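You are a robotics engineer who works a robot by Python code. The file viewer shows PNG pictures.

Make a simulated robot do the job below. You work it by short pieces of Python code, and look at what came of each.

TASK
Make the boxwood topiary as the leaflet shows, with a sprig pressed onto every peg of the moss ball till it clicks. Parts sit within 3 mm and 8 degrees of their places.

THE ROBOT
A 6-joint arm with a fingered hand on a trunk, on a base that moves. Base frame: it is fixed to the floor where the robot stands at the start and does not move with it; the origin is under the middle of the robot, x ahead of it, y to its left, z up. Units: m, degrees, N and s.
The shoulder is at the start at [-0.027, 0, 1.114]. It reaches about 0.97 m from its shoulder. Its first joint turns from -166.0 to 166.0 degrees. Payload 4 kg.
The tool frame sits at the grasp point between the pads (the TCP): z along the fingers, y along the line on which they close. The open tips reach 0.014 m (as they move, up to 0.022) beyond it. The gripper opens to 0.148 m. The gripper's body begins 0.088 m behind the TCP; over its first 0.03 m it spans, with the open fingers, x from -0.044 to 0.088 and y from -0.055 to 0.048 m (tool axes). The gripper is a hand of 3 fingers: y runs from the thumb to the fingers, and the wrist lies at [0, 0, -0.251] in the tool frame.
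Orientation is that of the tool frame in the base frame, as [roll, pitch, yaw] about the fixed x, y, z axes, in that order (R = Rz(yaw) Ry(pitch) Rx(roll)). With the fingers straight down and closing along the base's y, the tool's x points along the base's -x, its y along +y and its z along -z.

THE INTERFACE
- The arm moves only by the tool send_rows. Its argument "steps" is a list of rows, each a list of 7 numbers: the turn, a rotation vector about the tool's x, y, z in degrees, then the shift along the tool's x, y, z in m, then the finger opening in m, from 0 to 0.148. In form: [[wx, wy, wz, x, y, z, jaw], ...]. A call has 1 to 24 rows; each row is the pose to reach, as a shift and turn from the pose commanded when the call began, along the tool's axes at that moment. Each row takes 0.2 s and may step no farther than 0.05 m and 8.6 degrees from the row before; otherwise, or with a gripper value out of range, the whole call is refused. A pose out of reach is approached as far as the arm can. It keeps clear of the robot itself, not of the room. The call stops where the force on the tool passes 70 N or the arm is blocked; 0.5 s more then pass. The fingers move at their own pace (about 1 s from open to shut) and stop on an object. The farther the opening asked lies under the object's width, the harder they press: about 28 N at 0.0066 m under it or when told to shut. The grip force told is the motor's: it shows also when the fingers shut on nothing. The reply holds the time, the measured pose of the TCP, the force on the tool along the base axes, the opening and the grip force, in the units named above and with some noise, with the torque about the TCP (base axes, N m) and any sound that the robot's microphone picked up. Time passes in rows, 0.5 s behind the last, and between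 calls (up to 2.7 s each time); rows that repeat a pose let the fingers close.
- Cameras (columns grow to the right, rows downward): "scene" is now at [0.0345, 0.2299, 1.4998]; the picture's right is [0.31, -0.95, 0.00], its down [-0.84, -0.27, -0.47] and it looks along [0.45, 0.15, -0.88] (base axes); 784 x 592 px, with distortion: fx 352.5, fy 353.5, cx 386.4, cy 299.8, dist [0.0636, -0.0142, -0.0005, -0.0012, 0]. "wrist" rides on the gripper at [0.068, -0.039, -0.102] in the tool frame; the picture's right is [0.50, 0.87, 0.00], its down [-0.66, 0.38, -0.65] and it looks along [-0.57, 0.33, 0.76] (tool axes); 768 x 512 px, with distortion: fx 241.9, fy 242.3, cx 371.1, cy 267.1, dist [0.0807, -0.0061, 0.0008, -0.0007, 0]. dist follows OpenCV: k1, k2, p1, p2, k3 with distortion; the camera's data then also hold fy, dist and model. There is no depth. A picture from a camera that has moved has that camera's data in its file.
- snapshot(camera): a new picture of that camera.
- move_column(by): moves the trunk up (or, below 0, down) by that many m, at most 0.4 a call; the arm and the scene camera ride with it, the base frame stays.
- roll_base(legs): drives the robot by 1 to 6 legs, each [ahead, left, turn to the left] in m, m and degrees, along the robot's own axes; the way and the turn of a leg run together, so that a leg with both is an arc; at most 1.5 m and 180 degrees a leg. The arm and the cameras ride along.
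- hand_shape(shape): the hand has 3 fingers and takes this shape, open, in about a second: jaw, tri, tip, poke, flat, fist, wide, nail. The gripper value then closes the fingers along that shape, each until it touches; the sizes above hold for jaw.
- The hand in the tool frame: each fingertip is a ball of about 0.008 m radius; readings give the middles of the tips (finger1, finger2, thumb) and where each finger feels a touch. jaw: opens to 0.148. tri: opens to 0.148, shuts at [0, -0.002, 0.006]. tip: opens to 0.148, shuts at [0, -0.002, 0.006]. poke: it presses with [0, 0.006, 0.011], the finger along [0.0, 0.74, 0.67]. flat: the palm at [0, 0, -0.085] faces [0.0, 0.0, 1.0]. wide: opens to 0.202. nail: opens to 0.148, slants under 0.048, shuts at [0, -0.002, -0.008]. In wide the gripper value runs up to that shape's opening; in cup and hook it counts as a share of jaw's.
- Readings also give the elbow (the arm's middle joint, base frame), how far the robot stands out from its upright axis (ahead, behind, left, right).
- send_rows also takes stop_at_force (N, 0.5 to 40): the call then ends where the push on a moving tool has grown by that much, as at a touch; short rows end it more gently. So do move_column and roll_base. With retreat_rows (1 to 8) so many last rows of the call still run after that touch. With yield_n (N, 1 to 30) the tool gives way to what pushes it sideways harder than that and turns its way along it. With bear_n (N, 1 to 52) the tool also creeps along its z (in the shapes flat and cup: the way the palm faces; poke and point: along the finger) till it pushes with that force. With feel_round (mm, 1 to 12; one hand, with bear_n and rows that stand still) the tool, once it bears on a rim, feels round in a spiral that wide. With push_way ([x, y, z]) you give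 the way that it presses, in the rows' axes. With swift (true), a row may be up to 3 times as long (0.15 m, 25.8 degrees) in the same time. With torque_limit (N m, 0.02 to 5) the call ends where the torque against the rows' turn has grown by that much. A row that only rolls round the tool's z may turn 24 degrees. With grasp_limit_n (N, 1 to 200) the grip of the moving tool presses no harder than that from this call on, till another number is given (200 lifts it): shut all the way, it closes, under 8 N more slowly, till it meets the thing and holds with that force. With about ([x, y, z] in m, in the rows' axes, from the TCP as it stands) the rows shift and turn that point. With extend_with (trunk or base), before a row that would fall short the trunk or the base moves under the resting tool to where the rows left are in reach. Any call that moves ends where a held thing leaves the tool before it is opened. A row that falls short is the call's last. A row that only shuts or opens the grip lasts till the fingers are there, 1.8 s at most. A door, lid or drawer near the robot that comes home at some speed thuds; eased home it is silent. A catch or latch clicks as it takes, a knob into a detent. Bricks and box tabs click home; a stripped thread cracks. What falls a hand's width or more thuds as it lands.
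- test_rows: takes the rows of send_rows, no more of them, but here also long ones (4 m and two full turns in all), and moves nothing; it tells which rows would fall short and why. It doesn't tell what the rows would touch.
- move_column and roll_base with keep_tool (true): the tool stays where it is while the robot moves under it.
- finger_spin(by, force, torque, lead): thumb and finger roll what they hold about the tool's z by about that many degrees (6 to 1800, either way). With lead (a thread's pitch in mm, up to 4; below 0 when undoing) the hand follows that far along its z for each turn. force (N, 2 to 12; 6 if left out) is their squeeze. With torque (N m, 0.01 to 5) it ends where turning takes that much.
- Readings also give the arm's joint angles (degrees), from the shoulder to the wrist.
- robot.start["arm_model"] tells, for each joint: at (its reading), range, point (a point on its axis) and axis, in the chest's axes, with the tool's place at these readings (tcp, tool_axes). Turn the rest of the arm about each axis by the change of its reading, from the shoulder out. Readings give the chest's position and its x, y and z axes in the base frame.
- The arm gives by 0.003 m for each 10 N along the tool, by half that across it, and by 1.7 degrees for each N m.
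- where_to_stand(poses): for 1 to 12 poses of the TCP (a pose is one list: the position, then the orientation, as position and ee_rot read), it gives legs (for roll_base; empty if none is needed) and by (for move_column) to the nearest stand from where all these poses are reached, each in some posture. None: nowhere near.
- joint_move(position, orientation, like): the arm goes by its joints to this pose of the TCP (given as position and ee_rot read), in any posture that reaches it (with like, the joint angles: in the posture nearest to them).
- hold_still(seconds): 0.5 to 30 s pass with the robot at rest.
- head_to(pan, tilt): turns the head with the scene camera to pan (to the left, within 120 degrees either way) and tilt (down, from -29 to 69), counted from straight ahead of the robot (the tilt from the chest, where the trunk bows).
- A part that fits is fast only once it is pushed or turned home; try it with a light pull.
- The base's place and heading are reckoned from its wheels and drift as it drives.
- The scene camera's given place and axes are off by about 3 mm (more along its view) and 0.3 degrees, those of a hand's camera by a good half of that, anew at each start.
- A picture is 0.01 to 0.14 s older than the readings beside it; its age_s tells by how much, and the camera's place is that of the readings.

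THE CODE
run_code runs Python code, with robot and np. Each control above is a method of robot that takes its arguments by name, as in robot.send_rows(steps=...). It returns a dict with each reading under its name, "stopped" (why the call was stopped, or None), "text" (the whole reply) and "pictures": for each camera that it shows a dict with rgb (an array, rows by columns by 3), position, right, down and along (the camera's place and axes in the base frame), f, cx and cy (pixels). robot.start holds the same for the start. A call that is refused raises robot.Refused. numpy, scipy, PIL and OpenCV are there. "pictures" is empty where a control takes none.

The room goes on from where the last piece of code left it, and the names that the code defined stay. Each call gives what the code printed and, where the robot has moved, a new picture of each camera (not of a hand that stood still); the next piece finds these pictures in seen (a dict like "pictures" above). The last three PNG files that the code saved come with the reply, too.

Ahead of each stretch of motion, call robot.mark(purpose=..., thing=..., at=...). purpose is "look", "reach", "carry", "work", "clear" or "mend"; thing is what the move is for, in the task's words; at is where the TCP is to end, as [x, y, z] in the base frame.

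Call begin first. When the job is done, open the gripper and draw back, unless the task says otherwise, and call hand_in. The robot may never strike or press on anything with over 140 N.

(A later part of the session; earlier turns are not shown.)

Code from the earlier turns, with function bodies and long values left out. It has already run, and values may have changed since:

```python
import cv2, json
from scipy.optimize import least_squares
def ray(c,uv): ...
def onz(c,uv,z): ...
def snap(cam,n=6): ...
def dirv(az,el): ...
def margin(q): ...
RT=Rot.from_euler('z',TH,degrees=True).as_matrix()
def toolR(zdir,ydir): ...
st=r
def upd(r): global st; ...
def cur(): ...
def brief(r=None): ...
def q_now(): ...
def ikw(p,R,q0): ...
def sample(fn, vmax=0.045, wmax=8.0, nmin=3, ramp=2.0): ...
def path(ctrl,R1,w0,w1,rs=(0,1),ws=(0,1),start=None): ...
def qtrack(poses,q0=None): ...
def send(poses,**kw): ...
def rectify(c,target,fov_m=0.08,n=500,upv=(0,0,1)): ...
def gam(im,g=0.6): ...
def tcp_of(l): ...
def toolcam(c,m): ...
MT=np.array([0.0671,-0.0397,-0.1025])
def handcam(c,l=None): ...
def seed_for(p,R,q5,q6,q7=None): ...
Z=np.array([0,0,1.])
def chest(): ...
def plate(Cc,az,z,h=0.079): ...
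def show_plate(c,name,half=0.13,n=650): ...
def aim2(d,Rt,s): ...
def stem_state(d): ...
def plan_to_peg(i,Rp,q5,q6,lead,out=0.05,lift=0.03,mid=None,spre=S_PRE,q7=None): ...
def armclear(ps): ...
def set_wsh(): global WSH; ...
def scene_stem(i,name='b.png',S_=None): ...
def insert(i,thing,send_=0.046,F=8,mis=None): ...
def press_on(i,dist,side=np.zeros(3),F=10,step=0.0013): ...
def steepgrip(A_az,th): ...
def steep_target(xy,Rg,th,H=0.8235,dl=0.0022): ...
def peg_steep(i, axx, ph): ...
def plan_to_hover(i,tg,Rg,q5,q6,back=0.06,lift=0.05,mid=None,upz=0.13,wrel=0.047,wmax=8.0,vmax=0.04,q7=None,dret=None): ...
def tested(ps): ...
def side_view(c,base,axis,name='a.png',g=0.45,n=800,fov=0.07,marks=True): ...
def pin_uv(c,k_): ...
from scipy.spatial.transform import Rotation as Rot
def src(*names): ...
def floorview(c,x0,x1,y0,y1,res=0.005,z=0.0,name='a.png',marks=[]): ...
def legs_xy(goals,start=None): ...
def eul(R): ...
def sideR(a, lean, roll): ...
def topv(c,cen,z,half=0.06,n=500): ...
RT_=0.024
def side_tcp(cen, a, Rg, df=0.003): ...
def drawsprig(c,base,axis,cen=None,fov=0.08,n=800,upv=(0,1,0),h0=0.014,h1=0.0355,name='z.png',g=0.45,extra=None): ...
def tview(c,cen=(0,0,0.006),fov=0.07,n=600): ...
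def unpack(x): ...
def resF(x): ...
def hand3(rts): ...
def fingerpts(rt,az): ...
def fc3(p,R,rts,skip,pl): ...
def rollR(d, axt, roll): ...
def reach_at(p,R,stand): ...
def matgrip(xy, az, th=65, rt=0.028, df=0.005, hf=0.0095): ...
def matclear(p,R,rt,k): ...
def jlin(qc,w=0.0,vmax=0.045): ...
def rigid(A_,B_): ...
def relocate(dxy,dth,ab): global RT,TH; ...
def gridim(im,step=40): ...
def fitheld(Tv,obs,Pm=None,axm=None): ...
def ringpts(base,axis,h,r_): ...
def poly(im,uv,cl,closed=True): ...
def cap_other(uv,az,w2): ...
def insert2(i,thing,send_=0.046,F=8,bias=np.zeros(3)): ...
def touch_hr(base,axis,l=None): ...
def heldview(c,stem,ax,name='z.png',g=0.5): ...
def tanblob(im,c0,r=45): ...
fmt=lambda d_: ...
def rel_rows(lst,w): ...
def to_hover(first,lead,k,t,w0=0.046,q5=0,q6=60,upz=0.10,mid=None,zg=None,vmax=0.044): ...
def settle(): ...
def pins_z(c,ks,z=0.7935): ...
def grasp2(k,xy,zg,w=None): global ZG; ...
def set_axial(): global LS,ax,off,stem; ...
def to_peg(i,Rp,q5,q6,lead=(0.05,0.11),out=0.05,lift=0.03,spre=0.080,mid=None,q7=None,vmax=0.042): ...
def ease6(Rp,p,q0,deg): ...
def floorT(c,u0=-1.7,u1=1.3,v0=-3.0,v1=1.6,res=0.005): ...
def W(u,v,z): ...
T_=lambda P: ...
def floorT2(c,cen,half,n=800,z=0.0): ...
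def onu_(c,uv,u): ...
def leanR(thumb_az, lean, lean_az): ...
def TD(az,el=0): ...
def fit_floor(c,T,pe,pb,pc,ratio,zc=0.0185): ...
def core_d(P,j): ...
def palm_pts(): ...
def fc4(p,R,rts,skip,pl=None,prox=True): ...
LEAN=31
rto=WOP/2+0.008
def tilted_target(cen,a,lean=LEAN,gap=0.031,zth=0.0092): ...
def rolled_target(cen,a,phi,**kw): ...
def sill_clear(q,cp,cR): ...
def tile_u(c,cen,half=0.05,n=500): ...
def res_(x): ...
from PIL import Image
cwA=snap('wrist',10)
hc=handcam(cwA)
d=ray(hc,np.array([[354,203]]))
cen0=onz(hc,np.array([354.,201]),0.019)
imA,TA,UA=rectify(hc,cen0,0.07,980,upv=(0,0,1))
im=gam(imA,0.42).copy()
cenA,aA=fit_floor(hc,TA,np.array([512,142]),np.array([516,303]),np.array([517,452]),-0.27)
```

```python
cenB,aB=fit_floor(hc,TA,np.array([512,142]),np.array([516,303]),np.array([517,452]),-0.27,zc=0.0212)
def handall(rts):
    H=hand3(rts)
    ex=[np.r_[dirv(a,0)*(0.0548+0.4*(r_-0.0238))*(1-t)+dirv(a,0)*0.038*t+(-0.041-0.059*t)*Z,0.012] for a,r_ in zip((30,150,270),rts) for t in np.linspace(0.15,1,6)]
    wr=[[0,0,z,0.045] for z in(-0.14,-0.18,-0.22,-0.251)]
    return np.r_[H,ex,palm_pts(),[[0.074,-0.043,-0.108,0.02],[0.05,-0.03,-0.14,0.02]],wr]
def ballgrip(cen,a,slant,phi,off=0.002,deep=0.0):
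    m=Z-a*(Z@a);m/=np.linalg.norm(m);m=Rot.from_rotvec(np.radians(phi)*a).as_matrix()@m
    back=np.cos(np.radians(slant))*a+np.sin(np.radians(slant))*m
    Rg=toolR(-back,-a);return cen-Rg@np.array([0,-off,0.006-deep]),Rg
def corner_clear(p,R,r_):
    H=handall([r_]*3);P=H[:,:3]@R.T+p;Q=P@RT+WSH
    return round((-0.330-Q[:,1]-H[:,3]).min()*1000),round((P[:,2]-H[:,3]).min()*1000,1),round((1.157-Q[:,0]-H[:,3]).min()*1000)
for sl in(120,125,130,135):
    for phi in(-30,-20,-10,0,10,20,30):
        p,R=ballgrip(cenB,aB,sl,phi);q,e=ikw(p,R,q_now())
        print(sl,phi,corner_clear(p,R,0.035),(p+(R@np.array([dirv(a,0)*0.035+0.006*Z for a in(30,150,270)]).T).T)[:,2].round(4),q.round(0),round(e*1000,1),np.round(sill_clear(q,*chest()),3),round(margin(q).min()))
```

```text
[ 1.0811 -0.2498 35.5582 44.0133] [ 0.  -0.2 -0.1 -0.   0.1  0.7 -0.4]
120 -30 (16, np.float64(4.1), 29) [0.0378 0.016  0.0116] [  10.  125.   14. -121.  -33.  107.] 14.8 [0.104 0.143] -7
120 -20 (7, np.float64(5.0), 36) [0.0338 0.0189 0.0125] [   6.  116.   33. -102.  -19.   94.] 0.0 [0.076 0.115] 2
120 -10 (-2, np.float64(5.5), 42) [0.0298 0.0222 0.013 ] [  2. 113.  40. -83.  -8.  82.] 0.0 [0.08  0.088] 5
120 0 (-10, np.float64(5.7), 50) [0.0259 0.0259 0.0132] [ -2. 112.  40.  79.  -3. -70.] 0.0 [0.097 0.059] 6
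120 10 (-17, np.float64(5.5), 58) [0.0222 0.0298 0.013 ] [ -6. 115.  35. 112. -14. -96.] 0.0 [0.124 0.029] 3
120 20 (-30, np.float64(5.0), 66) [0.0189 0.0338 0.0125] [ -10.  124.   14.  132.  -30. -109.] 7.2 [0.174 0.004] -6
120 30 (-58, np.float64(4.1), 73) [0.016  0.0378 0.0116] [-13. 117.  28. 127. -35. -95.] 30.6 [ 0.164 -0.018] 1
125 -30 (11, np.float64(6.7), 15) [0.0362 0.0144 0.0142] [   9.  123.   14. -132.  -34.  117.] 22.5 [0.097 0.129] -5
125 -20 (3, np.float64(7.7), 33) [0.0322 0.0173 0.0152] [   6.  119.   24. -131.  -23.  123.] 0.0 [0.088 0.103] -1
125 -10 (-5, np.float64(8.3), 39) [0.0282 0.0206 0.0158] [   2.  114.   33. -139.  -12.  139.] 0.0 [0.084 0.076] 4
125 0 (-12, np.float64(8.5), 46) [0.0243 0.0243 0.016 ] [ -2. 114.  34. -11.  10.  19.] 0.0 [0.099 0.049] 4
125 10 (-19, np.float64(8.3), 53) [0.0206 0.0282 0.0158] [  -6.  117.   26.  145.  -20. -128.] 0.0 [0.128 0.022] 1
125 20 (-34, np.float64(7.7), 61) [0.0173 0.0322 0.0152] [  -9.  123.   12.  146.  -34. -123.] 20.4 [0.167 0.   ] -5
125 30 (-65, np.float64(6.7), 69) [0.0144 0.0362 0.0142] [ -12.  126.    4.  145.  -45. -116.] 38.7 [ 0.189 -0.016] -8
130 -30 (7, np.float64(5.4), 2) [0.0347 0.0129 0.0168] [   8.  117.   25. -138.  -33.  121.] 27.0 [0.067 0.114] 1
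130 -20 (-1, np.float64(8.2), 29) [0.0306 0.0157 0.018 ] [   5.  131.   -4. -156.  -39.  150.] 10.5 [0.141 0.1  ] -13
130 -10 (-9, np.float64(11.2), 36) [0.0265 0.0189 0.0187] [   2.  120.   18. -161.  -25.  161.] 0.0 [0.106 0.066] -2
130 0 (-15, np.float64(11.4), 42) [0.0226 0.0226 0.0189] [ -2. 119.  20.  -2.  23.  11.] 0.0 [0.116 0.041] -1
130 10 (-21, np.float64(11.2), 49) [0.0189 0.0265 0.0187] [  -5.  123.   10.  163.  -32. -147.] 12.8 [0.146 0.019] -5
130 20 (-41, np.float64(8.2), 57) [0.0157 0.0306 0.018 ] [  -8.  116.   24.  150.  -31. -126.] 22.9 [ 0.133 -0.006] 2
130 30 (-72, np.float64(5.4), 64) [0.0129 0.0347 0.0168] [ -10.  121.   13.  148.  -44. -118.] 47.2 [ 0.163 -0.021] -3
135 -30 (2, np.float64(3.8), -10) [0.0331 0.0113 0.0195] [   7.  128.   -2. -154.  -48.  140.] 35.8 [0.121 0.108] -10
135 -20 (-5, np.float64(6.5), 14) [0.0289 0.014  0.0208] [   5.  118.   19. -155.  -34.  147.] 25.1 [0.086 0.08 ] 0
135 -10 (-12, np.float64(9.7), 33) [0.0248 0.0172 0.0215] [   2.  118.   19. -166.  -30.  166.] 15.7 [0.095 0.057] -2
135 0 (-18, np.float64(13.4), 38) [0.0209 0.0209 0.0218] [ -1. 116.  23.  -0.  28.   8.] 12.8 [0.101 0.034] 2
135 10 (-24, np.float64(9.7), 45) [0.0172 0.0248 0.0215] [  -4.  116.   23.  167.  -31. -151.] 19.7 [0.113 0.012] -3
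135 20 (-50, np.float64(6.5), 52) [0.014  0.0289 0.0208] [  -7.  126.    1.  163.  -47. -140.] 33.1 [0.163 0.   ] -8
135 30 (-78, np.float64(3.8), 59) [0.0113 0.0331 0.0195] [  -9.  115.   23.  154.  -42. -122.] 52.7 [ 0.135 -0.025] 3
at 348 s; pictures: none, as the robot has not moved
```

```python
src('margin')
for sl in(116,118,120,122):
    for phi in(-18,-22,-26):
        p,R=ballgrip(cenB,aB,sl,phi);q,e=ikw(p,R,q_now())
        pp=p-0.03*R[:,2];q2,e2=ikw(pp,R,q_now())
        print(sl,phi,corner_clear(p,R,0.034),(p+(R@np.array([dirv(a,0)*0.034+0.006*Z for a in(30,150,270)]).T).T)[:,2].round(4),q.round(0),round(e*1000,1),np.round(sill_clear(q,*chest()),3),round(margin(q).min()),'|',q2.round(0),np.round(sill_clear(q2,*chest()),3),corner_clear(pp,R,0.034))
p,R=ballgrip(cenB,aB,120,-22)
H=handall([0.034]*3);P=H[:,:3]@R.T+p;Q=P@RT+WSH;d=-0.330-Q[:,1]-H[:,3];o=np.argsort(d)[:5];print(H[o].round(3),d[o].round(4))
```

```text
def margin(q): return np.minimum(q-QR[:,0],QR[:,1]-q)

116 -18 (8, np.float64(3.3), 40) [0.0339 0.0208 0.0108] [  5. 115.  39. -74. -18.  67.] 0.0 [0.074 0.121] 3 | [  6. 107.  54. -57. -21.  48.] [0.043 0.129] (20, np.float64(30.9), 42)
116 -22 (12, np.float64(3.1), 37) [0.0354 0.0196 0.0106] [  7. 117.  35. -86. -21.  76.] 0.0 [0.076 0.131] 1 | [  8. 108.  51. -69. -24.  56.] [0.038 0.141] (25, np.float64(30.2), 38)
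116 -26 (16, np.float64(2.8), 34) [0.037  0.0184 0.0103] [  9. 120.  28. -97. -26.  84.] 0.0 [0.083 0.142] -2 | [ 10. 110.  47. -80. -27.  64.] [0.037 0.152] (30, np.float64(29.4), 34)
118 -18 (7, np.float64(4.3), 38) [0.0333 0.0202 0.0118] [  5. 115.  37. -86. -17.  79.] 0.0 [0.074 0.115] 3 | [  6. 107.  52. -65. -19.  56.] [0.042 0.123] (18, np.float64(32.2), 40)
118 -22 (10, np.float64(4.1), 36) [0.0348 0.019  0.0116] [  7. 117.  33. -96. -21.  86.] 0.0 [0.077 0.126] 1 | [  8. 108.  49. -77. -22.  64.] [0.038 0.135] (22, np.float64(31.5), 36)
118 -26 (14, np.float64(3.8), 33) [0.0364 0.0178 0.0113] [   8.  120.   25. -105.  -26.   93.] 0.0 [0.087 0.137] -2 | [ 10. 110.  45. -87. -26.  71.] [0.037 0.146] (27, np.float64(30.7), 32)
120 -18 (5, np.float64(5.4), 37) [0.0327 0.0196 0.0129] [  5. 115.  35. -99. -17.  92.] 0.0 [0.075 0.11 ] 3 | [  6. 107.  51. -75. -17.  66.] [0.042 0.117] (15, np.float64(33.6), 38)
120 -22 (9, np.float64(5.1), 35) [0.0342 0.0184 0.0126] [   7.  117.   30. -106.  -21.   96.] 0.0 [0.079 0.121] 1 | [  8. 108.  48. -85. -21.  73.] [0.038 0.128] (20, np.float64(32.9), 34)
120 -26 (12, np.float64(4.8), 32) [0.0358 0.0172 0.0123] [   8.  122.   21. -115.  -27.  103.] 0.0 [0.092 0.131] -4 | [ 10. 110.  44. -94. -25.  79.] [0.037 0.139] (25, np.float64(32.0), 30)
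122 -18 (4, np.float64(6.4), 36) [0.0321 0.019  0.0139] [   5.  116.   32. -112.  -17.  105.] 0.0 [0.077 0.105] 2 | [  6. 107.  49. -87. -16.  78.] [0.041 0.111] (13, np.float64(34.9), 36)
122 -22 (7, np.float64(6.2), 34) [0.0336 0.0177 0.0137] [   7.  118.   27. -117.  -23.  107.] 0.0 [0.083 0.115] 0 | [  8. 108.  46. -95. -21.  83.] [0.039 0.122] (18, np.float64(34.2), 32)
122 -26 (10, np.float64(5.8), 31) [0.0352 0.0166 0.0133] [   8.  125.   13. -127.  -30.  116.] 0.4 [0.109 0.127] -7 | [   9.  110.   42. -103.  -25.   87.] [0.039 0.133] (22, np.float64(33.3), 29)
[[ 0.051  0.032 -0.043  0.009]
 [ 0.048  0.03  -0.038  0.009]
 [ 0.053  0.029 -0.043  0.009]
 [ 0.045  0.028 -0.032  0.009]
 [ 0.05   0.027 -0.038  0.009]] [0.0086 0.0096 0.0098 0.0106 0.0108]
at 348 s; pictures: none, as the robot has not moved
```

```python
def sprig_d(P,cen,a):
    b=cen-0.0235*a;v=P-b;h=v@a;r_=np.linalg.norm(v-h[:,None]*a,axis=1)
    prof=np.array([[0,0],[0,0.0057],[0.0135,0.0057],[0.0135,0.0195],[0.030,0.0195],[0.039,0.010],[0.040,0]])
    X=np.c_[h,r_];dd=np.full(len(P),1.)
    for A,B in zip(prof,prof[1:]):
        t=np.clip((X-A)@(B-A)/((B-A)@(B-A)),0,1);dd=np.minimum(dd,np.linalg.norm(X-A-t[:,None]*(B-A),axis=1))
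    ins=np.array([cv2.pointPolygonTest((prof*1e4).astype(np.float32),(float(x[0]*1e4),float(x[1]*1e4)),False)>0 for x in X])
    return np.where(ins,-dd,dd)
def hs_clear(p,R,w,cen,a):
    H=hand3([w/2+0.008]*3);P=H[:,:3]@R.T+p;d=sprig_d(P,cen,a)-H[:,3];n=len(d)//3
    return [round(float(d[i*n:(i+1)*n].min())*1000,1) for i in range(3)]
pg,Rg=ballgrip(cenB,aB,118,-20)
pre=pg-0.026*Rg[:,2]
ps=sample(path([pre],Rg,0.062,0.054),vmax=0.012,wmax=4.0);ps+=[ps[-1]]
Q=qtrack(ps)
for (p,R,w),q in zip(ps,Q): print(q.round(0),corner_clear(p,R,w/2+0.008),hs_clear(p,R,w,cenB,aB),np.round(sill_clear(q[:6],*chest()),3))
for t in(0.02,0.015,0.01,0.005,0): print(t,hs_clear(pg-t*Rg[:,2],Rg,0.054,cenB,aB))
ok=tested(ps)
if ok and min(min(hs_clear(p,R,w,cenB,aB)) for p,R,w in ps)>3:
    robot.mark(purpose='mend',thing='dark sprig',at=[float(v) for v in pg])
    r=send(ps);brief()
    cwB=snap('wrist',10);lB=dict(st);hcB=handcam(cwB)
    imB,TB,UB=drawsprig(hcB,cenB-0.0235*aB,aB,cen=cenB,fov=0.07,n=980,upv=(0,0,1),h0=0.0135,h1=0.030)
```

```text
[  3. 107.  65. -20. -38. -17.   0.] (29, np.float64(35.6), 68) [38.1, 31.4, 23.8] [0.058 0.123]
[  4. 106.  64. -21. -36. -13.   0.] (28, np.float64(34.6), 65) [36.3, 29.5, 23.3] [0.057 0.124]
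[  4. 106.  63. -24. -33.  -8.   0.] (27, np.float64(33.4), 60) [33.4, 26.9, 22.5] [0.054 0.124]
[  4. 106.  62. -27. -31.  -1.   0.] (26, np.float64(32.3), 56) [30.5, 24.6, 21.5] [0.052 0.126]
[  5. 106.  60. -32. -28.   6.   0.] (26, np.float64(31.4), 53) [27.6, 22.6, 20.4] [0.05  0.128]
[  5. 106.  59. -37. -26.  15.   0.] (24, np.float64(30.6), 49) [24.7, 21.1, 19.2] [0.048 0.13 ]
[  6. 106.  57. -44. -24.  24.   0.] (22, np.float64(29.9), 46) [22.0, 20.1, 17.9] [0.046 0.131]
[  6. 107.  55. -52. -22.  36.   0.] (21, np.float64(29.2), 43) [19.6, 19.3, 16.6] [0.044 0.129]
[  7. 108.  52. -62. -21.  48.   0.] (19, np.float64(28.6), 40) [17.7, 17.6, 15.3] [0.043 0.128]
[  7. 108.  50. -69. -20.  58.   0.] (19, np.float64(28.1), 38) [16.7, 16.7, 14.5] [0.043 0.128]
[  7. 108.  49. -73. -20.  62.   0.] (18, np.float64(27.9), 37) [16.3, 16.3, 14.1] [0.043 0.128]
[  7. 108.  49. -73. -20.  62.   0.] (18, np.float64(27.9), 37) [16.3, 16.3, 14.1] [0.043 0.128]
0.02 [13.0, 13.0, 11.5]
0.015 [10.6, 10.6, 10.2]
0.01 [8.6, 8.6, 8.8]
0.005 [7.2, 7.2, 7.5]
0 [6.6, 6.6, 7.2]
every row is in reach
t: 351.0 | position: [1.0836, -0.2623, 0.0503] | ee_rot: [162.3, -14.1, 147.1] | ft_force: [-0.2, -0.6, 0.2] | torque: [0.03, 0.0, 0.01] | gripper_width: 0.0527 | finger_force: 0.0 | fingertips: [[0.0313, 0.0173, 0.0064], [-0.0304, 0.0167, 0.0064], [-0.0005, -0.0348, 0.0054]] | joint angles: [7.1, 108.5, 0.0, 49.1, -73.5, -20.0, 63.0] | joints allow a turn about the tool's z of: [110.0, -230.0] | stops so far: 1
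at 351 s; pictures: scene, wrist, z.png
```

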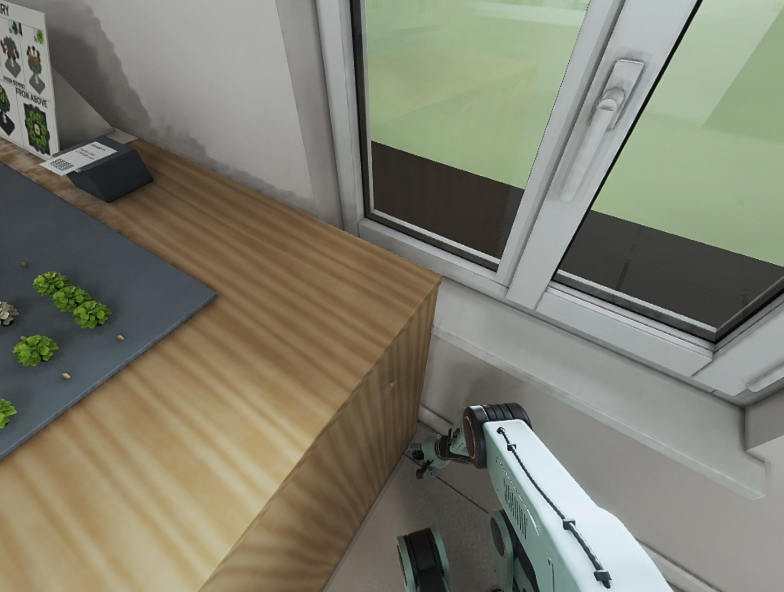

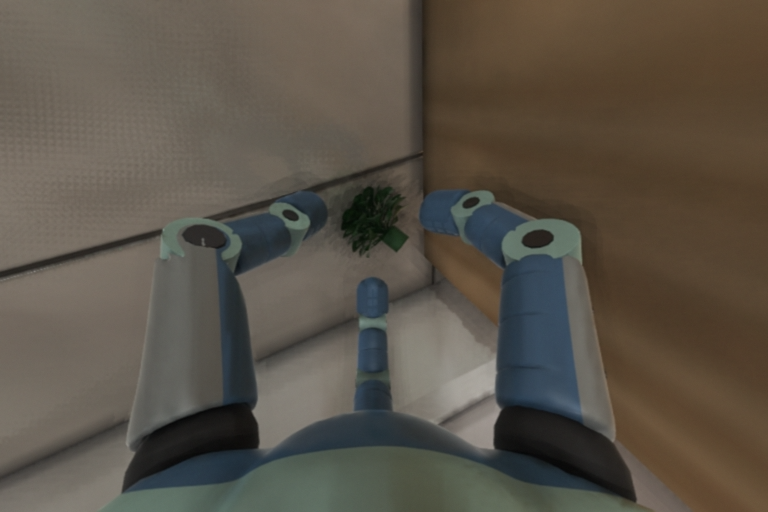

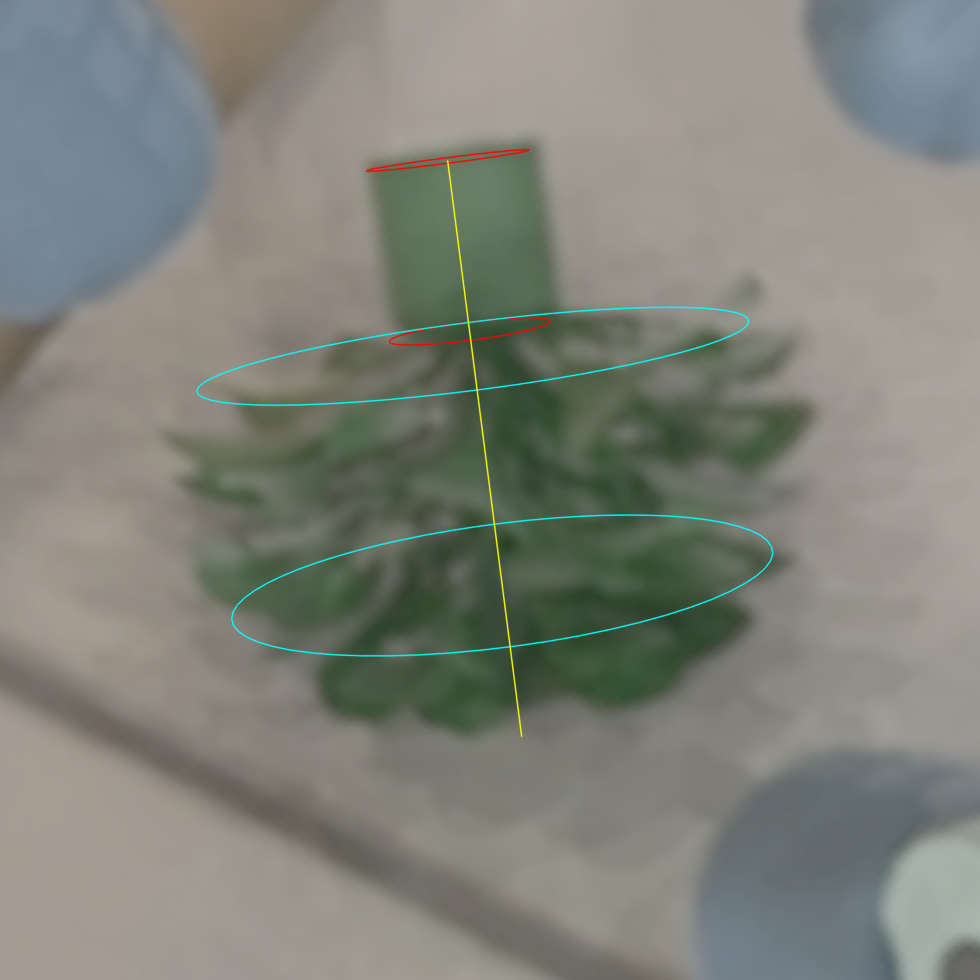

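```python
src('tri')
def res2(x):
    a=-TD(x[3],x[4]);b=x[:3];P=np.array([b,b+0.012*a,b+0.0235*a])
    qa=TA(P);qb=TB(P);va=hc['position']-b;va/=np.linalg.norm(va);vb=hcB['position']-b;vb/=np.linalg.norm(vb)
    return np.r_[(qa[0]-[512,142])/3,(qa[1]-[516,303])/5,(qa[2,0]-517)/10,(qb[0]-[455,153])/3,(qb[1]-[477,324])/5,(qb[2,0]-494)/10,(-a@va+0.27)/0.06,(-a@vb-0.0)/0.06]
s=least_squares(res2,np.r_[cenB-0.0235*aB,35,44],x_scale=[1e-3]*3+[1,1]);print(s.x,s.fun.round(1))
aC=-TD(s.x[3],s.x[4]);cenC=s.x[:3]+0.0235*aC;print(cenC,cenB,np.linalg.norm(hc['position']-hcB['position']))
for uv in [(423,20),(424,150),(432,283)]:
    P=onz(hcB,np.array(uv,float),0.002);print(uv,P.round(4),T_(P).round(4))
pg,Rg=ballgrip(cenC,aC,118,-20);print(pg,ikw(pg,Rg,q_now()),corner_clear(pg,Rg,0.034),(pg+(Rg@np.array([dirv(a,0)*0.034+0.006*Z for a in(30,150,270)]).T).T)[:,2].round(4))
```

```text
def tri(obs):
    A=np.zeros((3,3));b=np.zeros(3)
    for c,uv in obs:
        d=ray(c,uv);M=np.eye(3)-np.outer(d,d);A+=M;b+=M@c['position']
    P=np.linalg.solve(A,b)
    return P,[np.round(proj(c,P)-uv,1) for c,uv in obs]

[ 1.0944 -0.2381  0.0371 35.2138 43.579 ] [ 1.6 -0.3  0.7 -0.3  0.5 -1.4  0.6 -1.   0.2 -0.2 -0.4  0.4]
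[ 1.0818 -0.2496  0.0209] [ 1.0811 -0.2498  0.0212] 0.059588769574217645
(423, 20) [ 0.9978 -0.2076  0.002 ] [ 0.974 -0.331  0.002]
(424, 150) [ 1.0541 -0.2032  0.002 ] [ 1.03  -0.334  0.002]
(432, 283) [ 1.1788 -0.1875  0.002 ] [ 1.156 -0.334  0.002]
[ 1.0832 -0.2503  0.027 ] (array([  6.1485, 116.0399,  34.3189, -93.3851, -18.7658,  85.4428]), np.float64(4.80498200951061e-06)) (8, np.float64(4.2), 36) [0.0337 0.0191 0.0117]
at 351 s; pictures: none, as the robot has not moved
```

```python
ps=sample(path([pg],Rg,0.052,0.052),vmax=0.006);ps+=[ps[-1]]
if tested(ps):
    r=send(ps,stop_at_force=5);brief()
    cwC=snap('wrist',8);lC=dict(st);hcC=handcam(cwC)
    imC,TC,UC=drawsprig(hcC,cenC-0.0235*aC,aC,cen=cenC,fov=0.08,n=980,upv=(0,0,1),h0=0.0135,h1=0.030)
    p,R=cur();print(R.T@(cenC-p),R.T@aC,hs_clear(p,R,0.052,cenC,aC))
```

```text
every row is in reach
t: 352.7 | position: [1.0816, -0.2499, 0.0292] | ee_rot: [162.6, -14.1, 146.6] | ft_force: [0.1, -1.3, 0.7] | torque: [0.02, 0.0, 0.02] | gripper_width: 0.0506 | finger_force: 0.1 | fingertips: [[0.0296, 0.017, 0.006], [-0.0299, 0.0173, 0.0065], [-0.0001, -0.0344, 0.0062]] | joint angles: [5.9, 115.6, 0.0, 35.5, -90.7, -18.5, 82.7] | joints allow a turn about the tool's z of: [90.0, -260.0] | stops so far: 1
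[-0.002  -0.002   0.0078] [ 0.004  -0.8831  0.4692] [7.4, 4.3, 6.2]
at 353 s; pictures: scene, wrist, z.png
```

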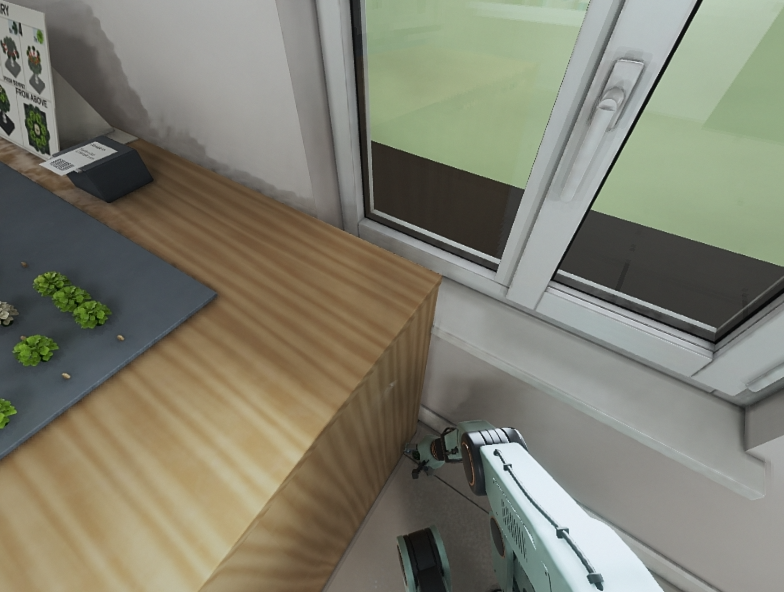

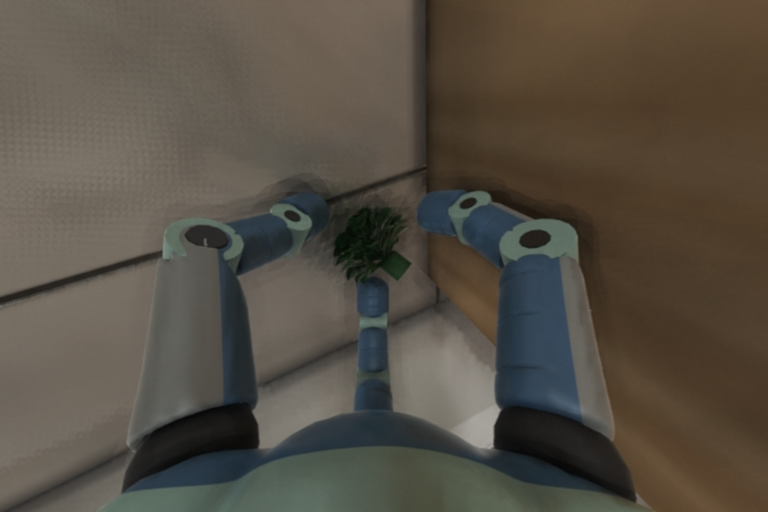

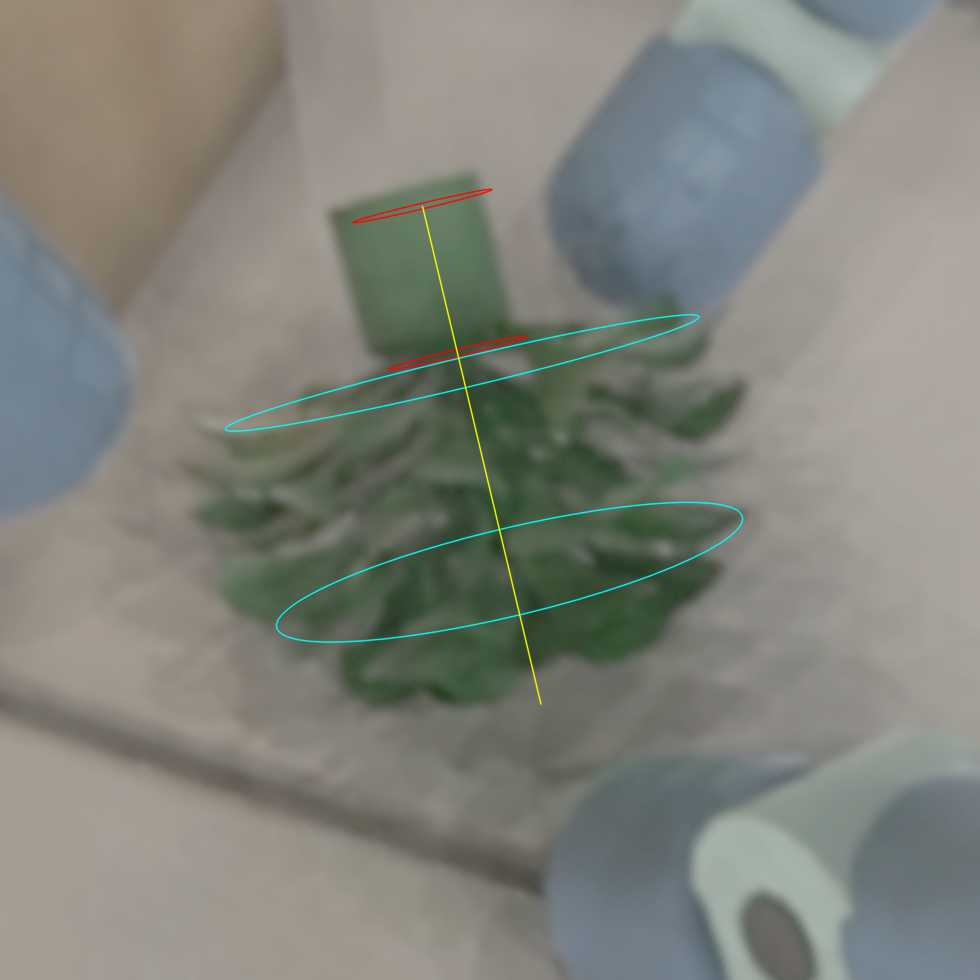

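```python
p,R=cur();b=cenC-0.0235*aC
d=ray(hcC,UC(404,193));bb=hcC['position']+d*((b-hcC['position'])@d)
cenD=bb+0.0235*aC;ct=R.T@(cenD-p);print(ct)
if ct[2]<0.0075:
    r=send([(p,R,0.0)]*3,grasp_limit_n=3);brief()
    cwD=snap('wrist',8);hcD=handcam(cwD);p,R=cur()
    imD,TD_,UD=drawsprig(hcD,bb,aC,cen=cenC,fov=0.08,n=980,upv=(0,0,1),h0=0.0135,h1=0.030)
    touch_hr(bb,aC)
```

```text
[-0.001  -0.0006  0.0077]
at 353 s; pictures: none, as the robot has not moved
```

```python
p,R=cur();sh=R@np.array([-0.0005,0.0005,0.002])
r=send([(p+0.5*sh,R,0.052),(p+sh,R,0.052),(p+sh,R,0.052),(p+sh,R,0.0),(p+sh,R,0.0)],grasp_limit_n=3);brief()
cwD=snap('wrist',8);hcD=handcam(cwD);p,R=cur()
imD,TD_,UD=drawsprig(hcD,cenC-0.0235*aC,aC,cen=cenC,fov=0.08,n=980,upv=(0,0,1),h0=0.0135,h1=0.030)
touch_hr(cenC-0.0235*aC,aC)
```

```text
t: 354.5 | position: [1.083, -0.2487, 0.0258] | ee_rot: [162.4, -14.2, 146.6] | ft_force: [-0.4, -0.1, 0.1] | mean force: [-0.07, -0.03, 0.45] | torque: [0.01, 0.01, 0.0] | gripper_width: 0.0367 | finger_force: 2.7 | fingertips: [[0.0217, 0.0123, 0.0055], [-0.0224, 0.0136, 0.0061], [0.0002, -0.0248, 0.0063]] | touch: [[0.0179, 0.008, 0.0057], [-0.0208, 0.0087, 0.0083], [0.0003, -0.0202, 0.0041]] | joint angles: [5.9, 116.4, 0.0, 33.7, -93.2, -18.5, 85.3] | joints allow a turn about the tool's z of: [80.0, -260.0] | stops so far: 1
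   touch h,r 14.7 19.7  tip h,r 10.8 23.9
   touch h,r 15.2 22.0  tip h,r 9.8 23.6
   touch h,r 38.8 8.3  tip h,r 43.9 8.5
at 355 s; pictures: scene, wrist, z.png
```

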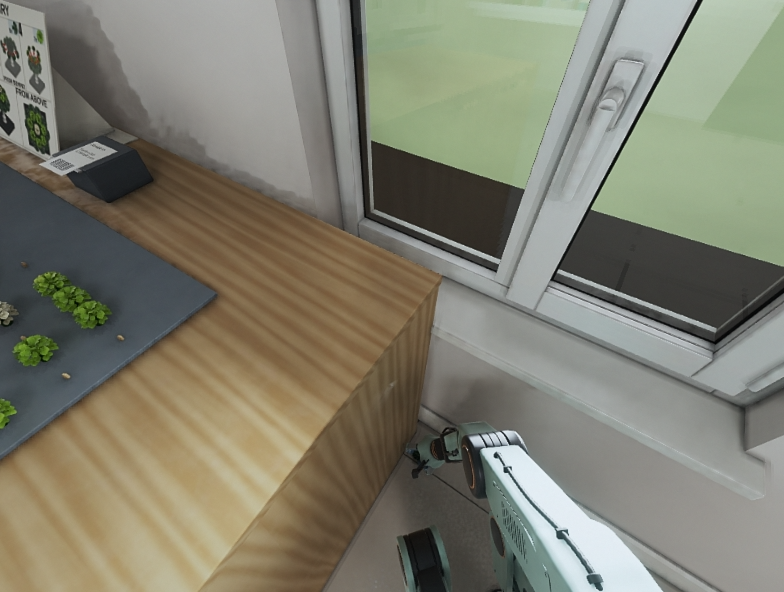

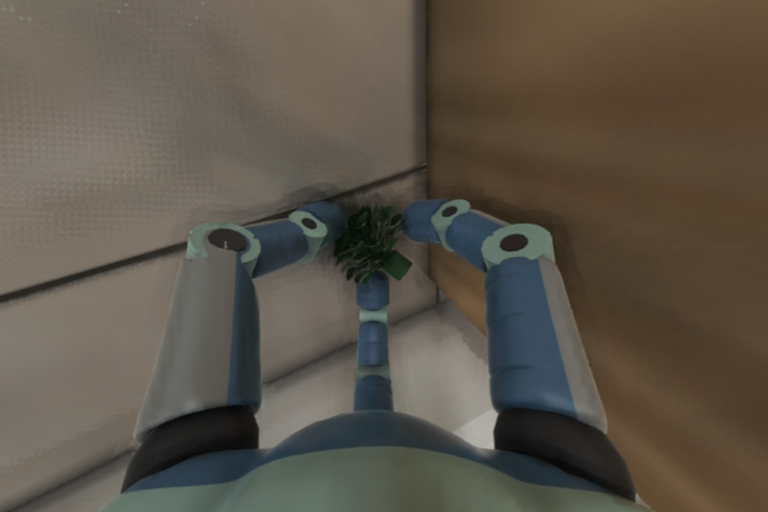

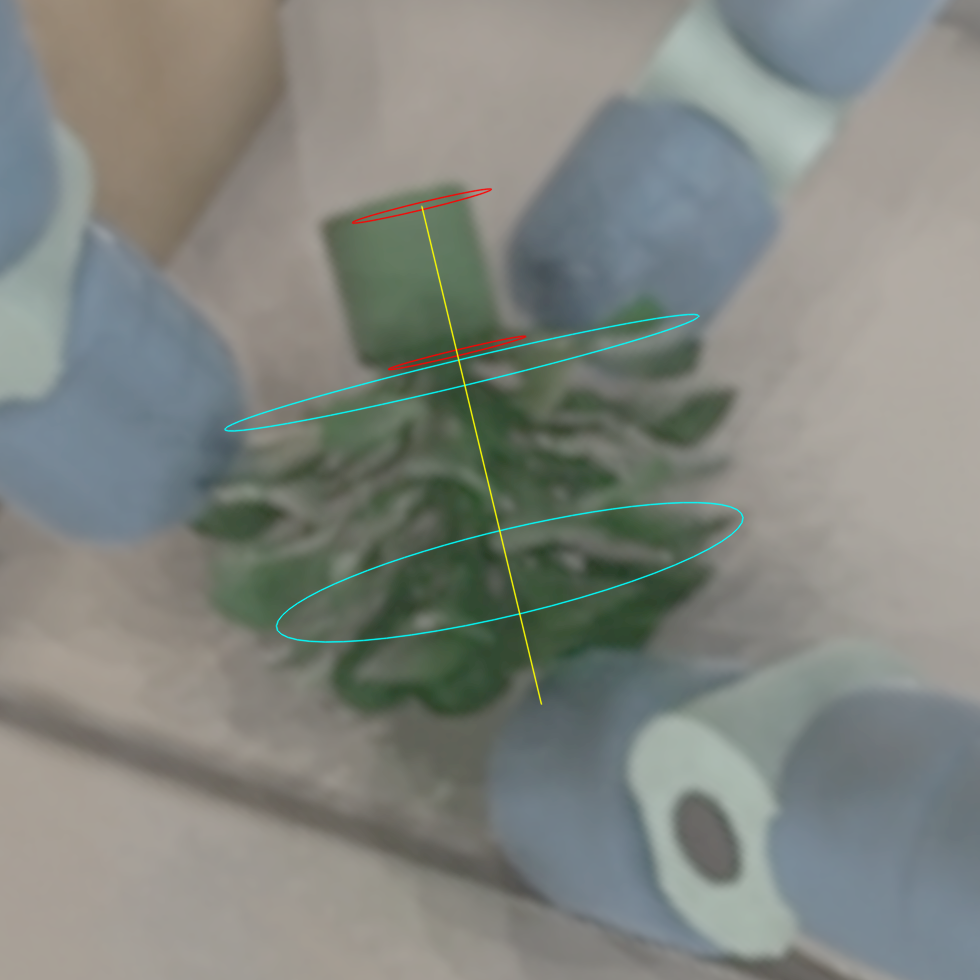

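```python
p0,R0=cur();imH0,Th,Uh=tview(cwD,cen=(0,0,0.004),fov=0.06,n=700)
pe=p0-0.028*R0[:,2]
robot.mark(purpose='mend',thing='dark sprig',at=[float(v) for v in pe])
ps=sample(path([pe],R0,0,0),vmax=0.007);ps+=[ps[-1]]
r=send(ps);brief()
cwE=snap('wrist',8);imH1,_,_=tview(cwE,cen=(0,0,0.004),fov=0.06,n=700)
Image.fromarray(gam(np.hstack([imH0,imH1]),0.45)).save('z.png')
```

```text
t: 356.4 | position: [1.0835, -0.2591, 0.0501] | ee_rot: [162.7, -14.3, 146.4] | ft_force: [-0.3, 0.5, -0.4] | torque: [-0.03, -0.03, 0.0] | gripper_width: 0.0356 | finger_force: 2.9 | fingertips: [[0.0217, 0.0123, 0.0055], [-0.0224, 0.0136, 0.0061], [-0.0002, -0.0262, 0.0066]] | touch: [[0.0185, 0.0072, 0.0061], [-0.0196, 0.0093, 0.0084], [0.0, -0.0205, 0.0044]] | joint angles: [6.9, 108.4, 0.0, 48.6, -75.3, -19.6, 65.5] | joints allow a turn about the tool's z of: [110.0, -240.0] | stops so far: 1
at 356 s; pictures: scene, wrist, z.png
```

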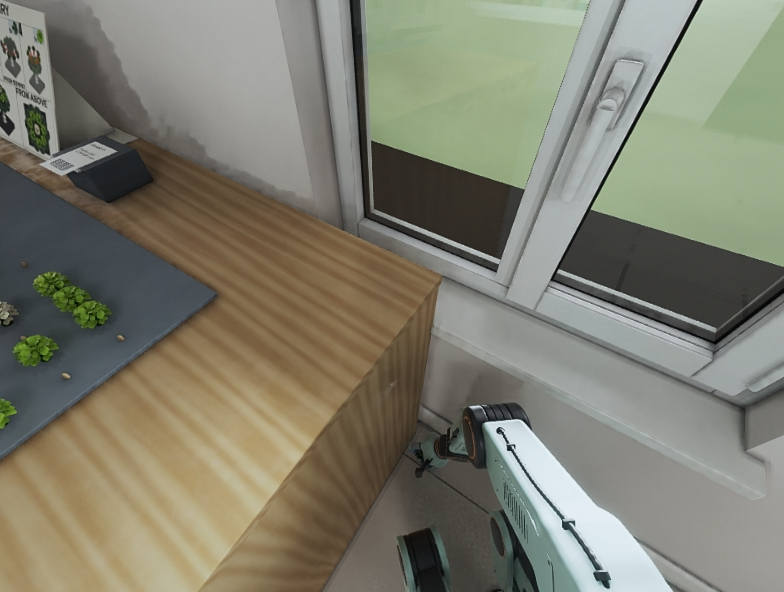

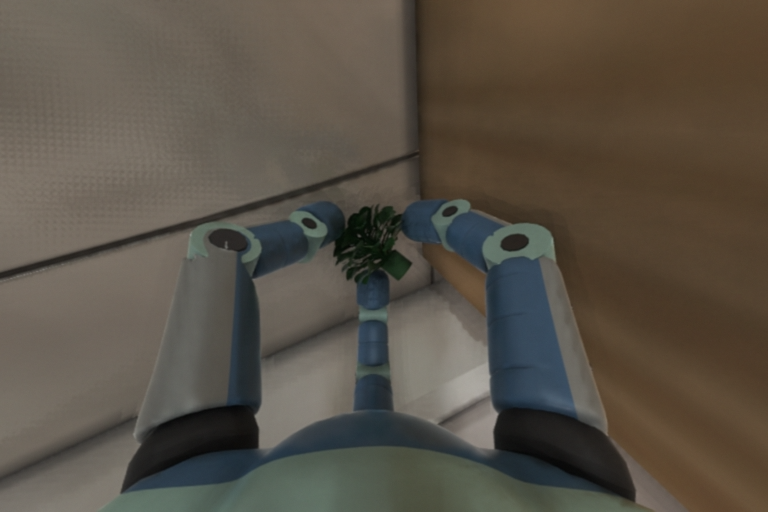

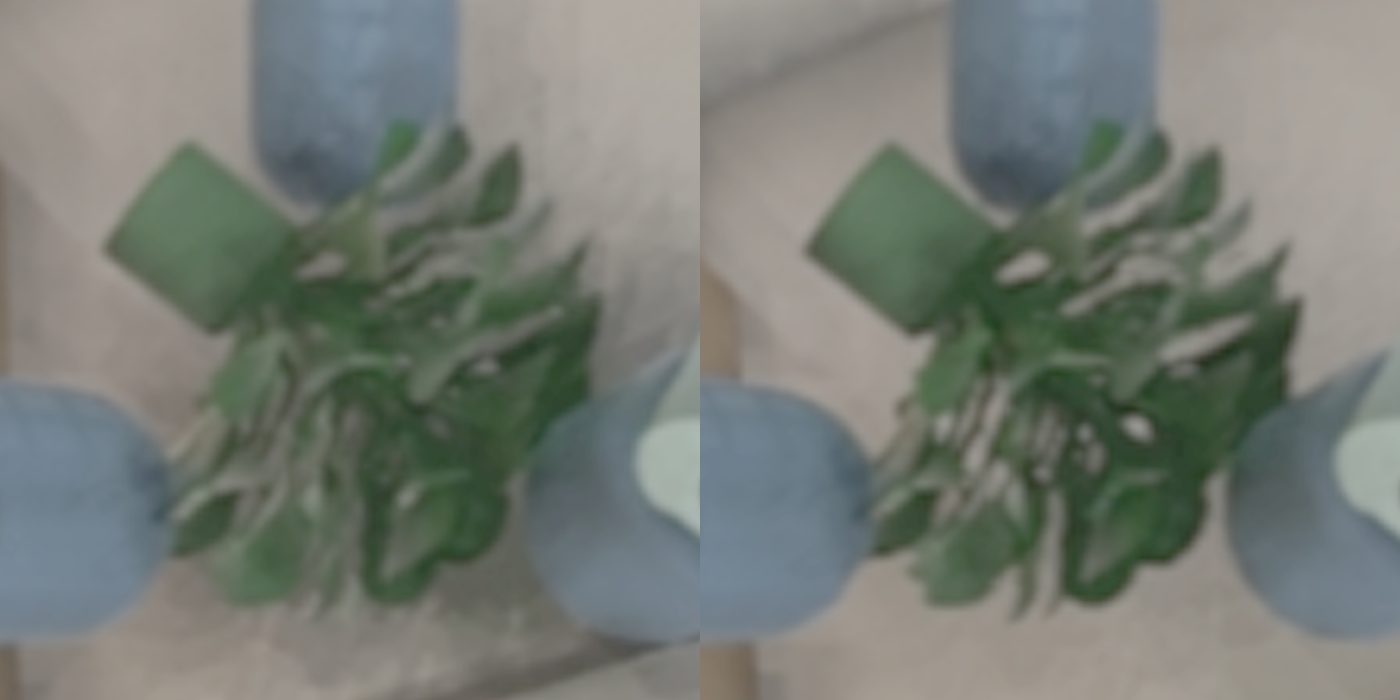

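```python
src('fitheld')
# held pose in the tool frame
tc=toolcam(cwE,MT);imH,TH_,UH=tview(cwE,cen=(0,0,0.004),fov=0.06,n=700)
p,R=tcp_of(lC)
ax_t=R.T@aC;stem_t=R.T@(bb-p)+np.array([0.0005,-0.0005,-0.002]);print(stem_t,ax_t)
def res3(x):
    b=x[:3];a=dirv(x[3],x[4]);q=TH_(np.array([b,b+0.012*a]));v=tc['position']-b;v/=np.linalg.norm(v)
    return np.r_[(q[0]-[150,195])/3,(q[1]-[265,285])/5,(-a@v+0.08)/0.06,(b-stem_t)/0.0015,(a-ax_t)/0.06]
s=least_squares(res3,np.r_[stem_t,-90,28],x_scale=[1e-3]*3+[1,1]);print(s.x,s.fun.round(1))
stem_t=s.x[:3];ax_t=dirv(*s.x[3:]);heldview(cwE,stem_t,ax_t)
cen_t=stem_t+0.0235*ax_t;print(cen_t)
bx,by,bh=st['robot x, y, heading']
def setdown(cen,a,phi):
    m=Rot.from_rotvec(np.radians(phi)*a).as_matrix()@Z
    mt=-Z-ax_t*(-Z@ax_t);mt/=np.linalg.norm(mt)
    R=np.array([a,m,np.cross(a,m)]).T@np.array([ax_t,mt,np.cross(ax_t,mt)])
    return cen-R@cen_t,R
out=[]
for x in(0.36,0.39,0.42):
  for y in(-0.08,0,0.05):
    cen=np.r_[np.array([bx,by])+x*dirv(bh,0)[:2]+y*dirv(bh+90,0)[:2],0.0205]
    for psi in(-75,-60,-45,45,60,75):
        a=dirv(bh+psi,0);sg=1 if np.cross(a,Z)@dirv(bh+180,0)>0 else -1
        p1,R1=setdown(cen,a,sg*6)
        Rg=sideR(a,10,0);Rg=Rot.from_rotvec(np.radians(sg*22)*a).as_matrix()@Rg;p2=side_tcp(cen+0.002*a,a,Rg,df=0.002)
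        best=None
        for q5,q6 in((0,-30),(-80,-20),(80,-20),(0,20)):
            q1=seed_for(p1,R1,q5,q6);q1,e1=ikw(p1,R1,q1);q2,e2=ikw(p2,Rg,q1)
            sc=min(margin(q1).min(),margin(q2).min())-1000*(e1+e2)
            if best is None or sc>best[0]: best=(round(sc,1),x,y,psi,q1.round(0),q2.round(0))
        out.append(best)
for o in sorted(out,key=lambda o:-o[0])[:16]: print(o)
```

```text
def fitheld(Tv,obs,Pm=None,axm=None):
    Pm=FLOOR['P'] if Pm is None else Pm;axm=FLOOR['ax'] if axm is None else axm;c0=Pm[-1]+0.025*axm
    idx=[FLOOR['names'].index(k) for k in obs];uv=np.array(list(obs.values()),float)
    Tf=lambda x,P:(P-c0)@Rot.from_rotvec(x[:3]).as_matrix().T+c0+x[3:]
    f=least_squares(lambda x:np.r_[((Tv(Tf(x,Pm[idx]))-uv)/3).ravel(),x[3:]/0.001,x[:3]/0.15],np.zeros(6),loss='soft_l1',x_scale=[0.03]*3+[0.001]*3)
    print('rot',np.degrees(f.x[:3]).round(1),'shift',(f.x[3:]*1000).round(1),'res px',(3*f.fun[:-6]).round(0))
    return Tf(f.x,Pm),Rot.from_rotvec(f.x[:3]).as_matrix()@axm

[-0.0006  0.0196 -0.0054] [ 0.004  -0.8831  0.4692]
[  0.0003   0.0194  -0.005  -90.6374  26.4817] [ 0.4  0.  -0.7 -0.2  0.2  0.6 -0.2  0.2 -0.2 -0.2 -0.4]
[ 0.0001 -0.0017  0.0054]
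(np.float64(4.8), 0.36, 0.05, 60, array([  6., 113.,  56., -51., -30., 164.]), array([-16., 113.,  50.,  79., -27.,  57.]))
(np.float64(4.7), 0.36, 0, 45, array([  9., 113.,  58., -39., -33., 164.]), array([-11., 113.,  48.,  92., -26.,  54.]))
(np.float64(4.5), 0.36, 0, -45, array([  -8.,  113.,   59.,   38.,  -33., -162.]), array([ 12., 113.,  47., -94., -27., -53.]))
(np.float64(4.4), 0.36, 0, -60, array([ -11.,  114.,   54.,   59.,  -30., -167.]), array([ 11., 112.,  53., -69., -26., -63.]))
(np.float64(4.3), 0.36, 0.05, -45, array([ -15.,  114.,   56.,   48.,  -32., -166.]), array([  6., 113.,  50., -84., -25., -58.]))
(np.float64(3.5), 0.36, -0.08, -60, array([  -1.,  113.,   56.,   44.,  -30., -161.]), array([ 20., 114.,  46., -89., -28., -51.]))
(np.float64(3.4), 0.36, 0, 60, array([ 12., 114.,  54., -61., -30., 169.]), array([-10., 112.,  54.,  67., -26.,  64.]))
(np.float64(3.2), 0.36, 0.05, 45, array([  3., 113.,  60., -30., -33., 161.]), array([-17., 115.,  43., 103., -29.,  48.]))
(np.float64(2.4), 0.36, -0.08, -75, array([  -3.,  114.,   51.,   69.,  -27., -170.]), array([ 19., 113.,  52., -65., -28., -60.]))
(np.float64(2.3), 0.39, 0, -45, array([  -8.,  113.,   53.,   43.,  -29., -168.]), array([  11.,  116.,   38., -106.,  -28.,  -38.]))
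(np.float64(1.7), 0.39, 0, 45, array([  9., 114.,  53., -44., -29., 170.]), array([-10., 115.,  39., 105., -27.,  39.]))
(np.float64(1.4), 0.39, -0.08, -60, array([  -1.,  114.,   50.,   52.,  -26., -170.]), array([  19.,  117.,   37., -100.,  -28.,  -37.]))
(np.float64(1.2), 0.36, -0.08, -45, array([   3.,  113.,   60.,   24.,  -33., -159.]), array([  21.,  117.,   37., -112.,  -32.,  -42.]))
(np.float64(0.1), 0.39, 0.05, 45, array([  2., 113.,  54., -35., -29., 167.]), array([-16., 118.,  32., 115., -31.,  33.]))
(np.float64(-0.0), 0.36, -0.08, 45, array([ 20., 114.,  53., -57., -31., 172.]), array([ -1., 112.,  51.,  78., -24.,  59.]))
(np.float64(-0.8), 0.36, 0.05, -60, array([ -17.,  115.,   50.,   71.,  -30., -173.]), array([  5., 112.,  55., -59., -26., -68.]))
at 356 s; pictures: z.png
```

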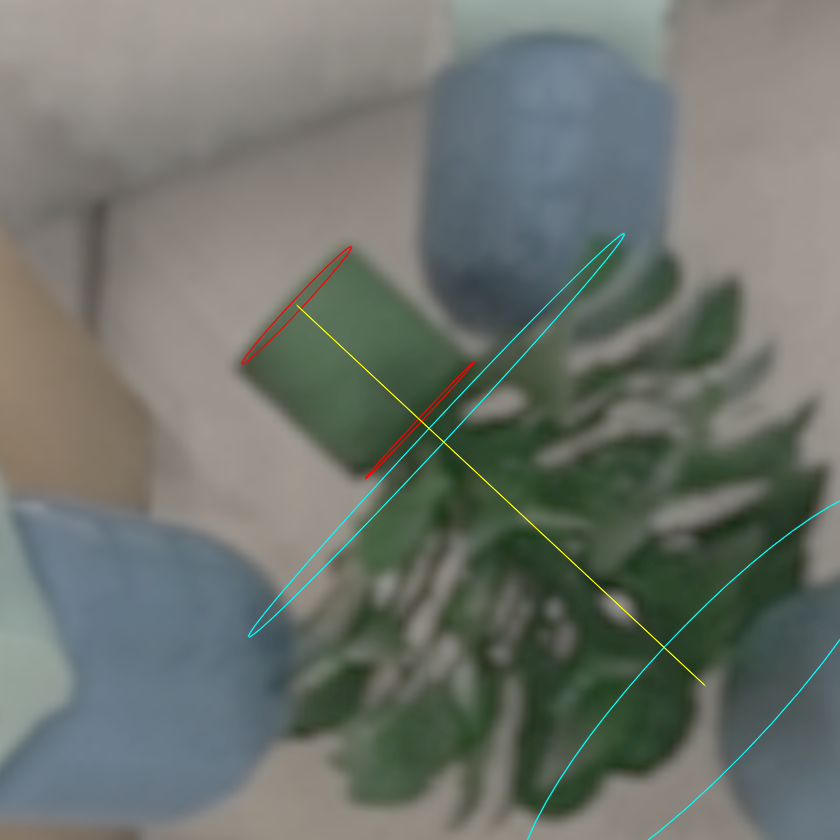

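```python
p,R=cur();bx,by,bh=st['robot x, y, heading']
robot.mark(purpose='mend',thing='dark sprig',at=[float(v) for v in p-0.33*dirv(bh,0)])
r=upd(robot.roll_base(legs=[[-0.33,0,0]]));brief();print(st['robot x, y, heading'])
cwF=snap('wrist',8);imH2,_,_=tview(cwF,cen=(0,0,0.004),fov=0.06,n=700)
Image.fromarray(gam(np.hstack([imH1,imH2]),0.45)).save('z.png')
```

```text
t: 358.4 | position: [0.8735, -0.5101, 0.0537] | ee_rot: [162.7, -14.2, 146.2] | ft_force: [-0.6, 0.2, 0.6] | torque: [-0.01, -0.03, -0.01] | gripper_width: 0.0356 | finger_force: 3.0 | fingertips: [[0.0228, 0.0119, 0.0061], [-0.0224, 0.0136, 0.0061], [-0.0002, -0.0262, 0.0066]] | touch: [[0.019, 0.0066, 0.0062], [-0.0195, 0.008, 0.008], [0.0009, -0.0198, 0.0039]] | joint angles: [6.9, 108.4, 0.0, 48.8, -74.9, -19.7, 65.2] | stops so far: 1
[0.5921, -0.8429, 49.1]
at 358 s; pictures: scene, wrist, z.png
```

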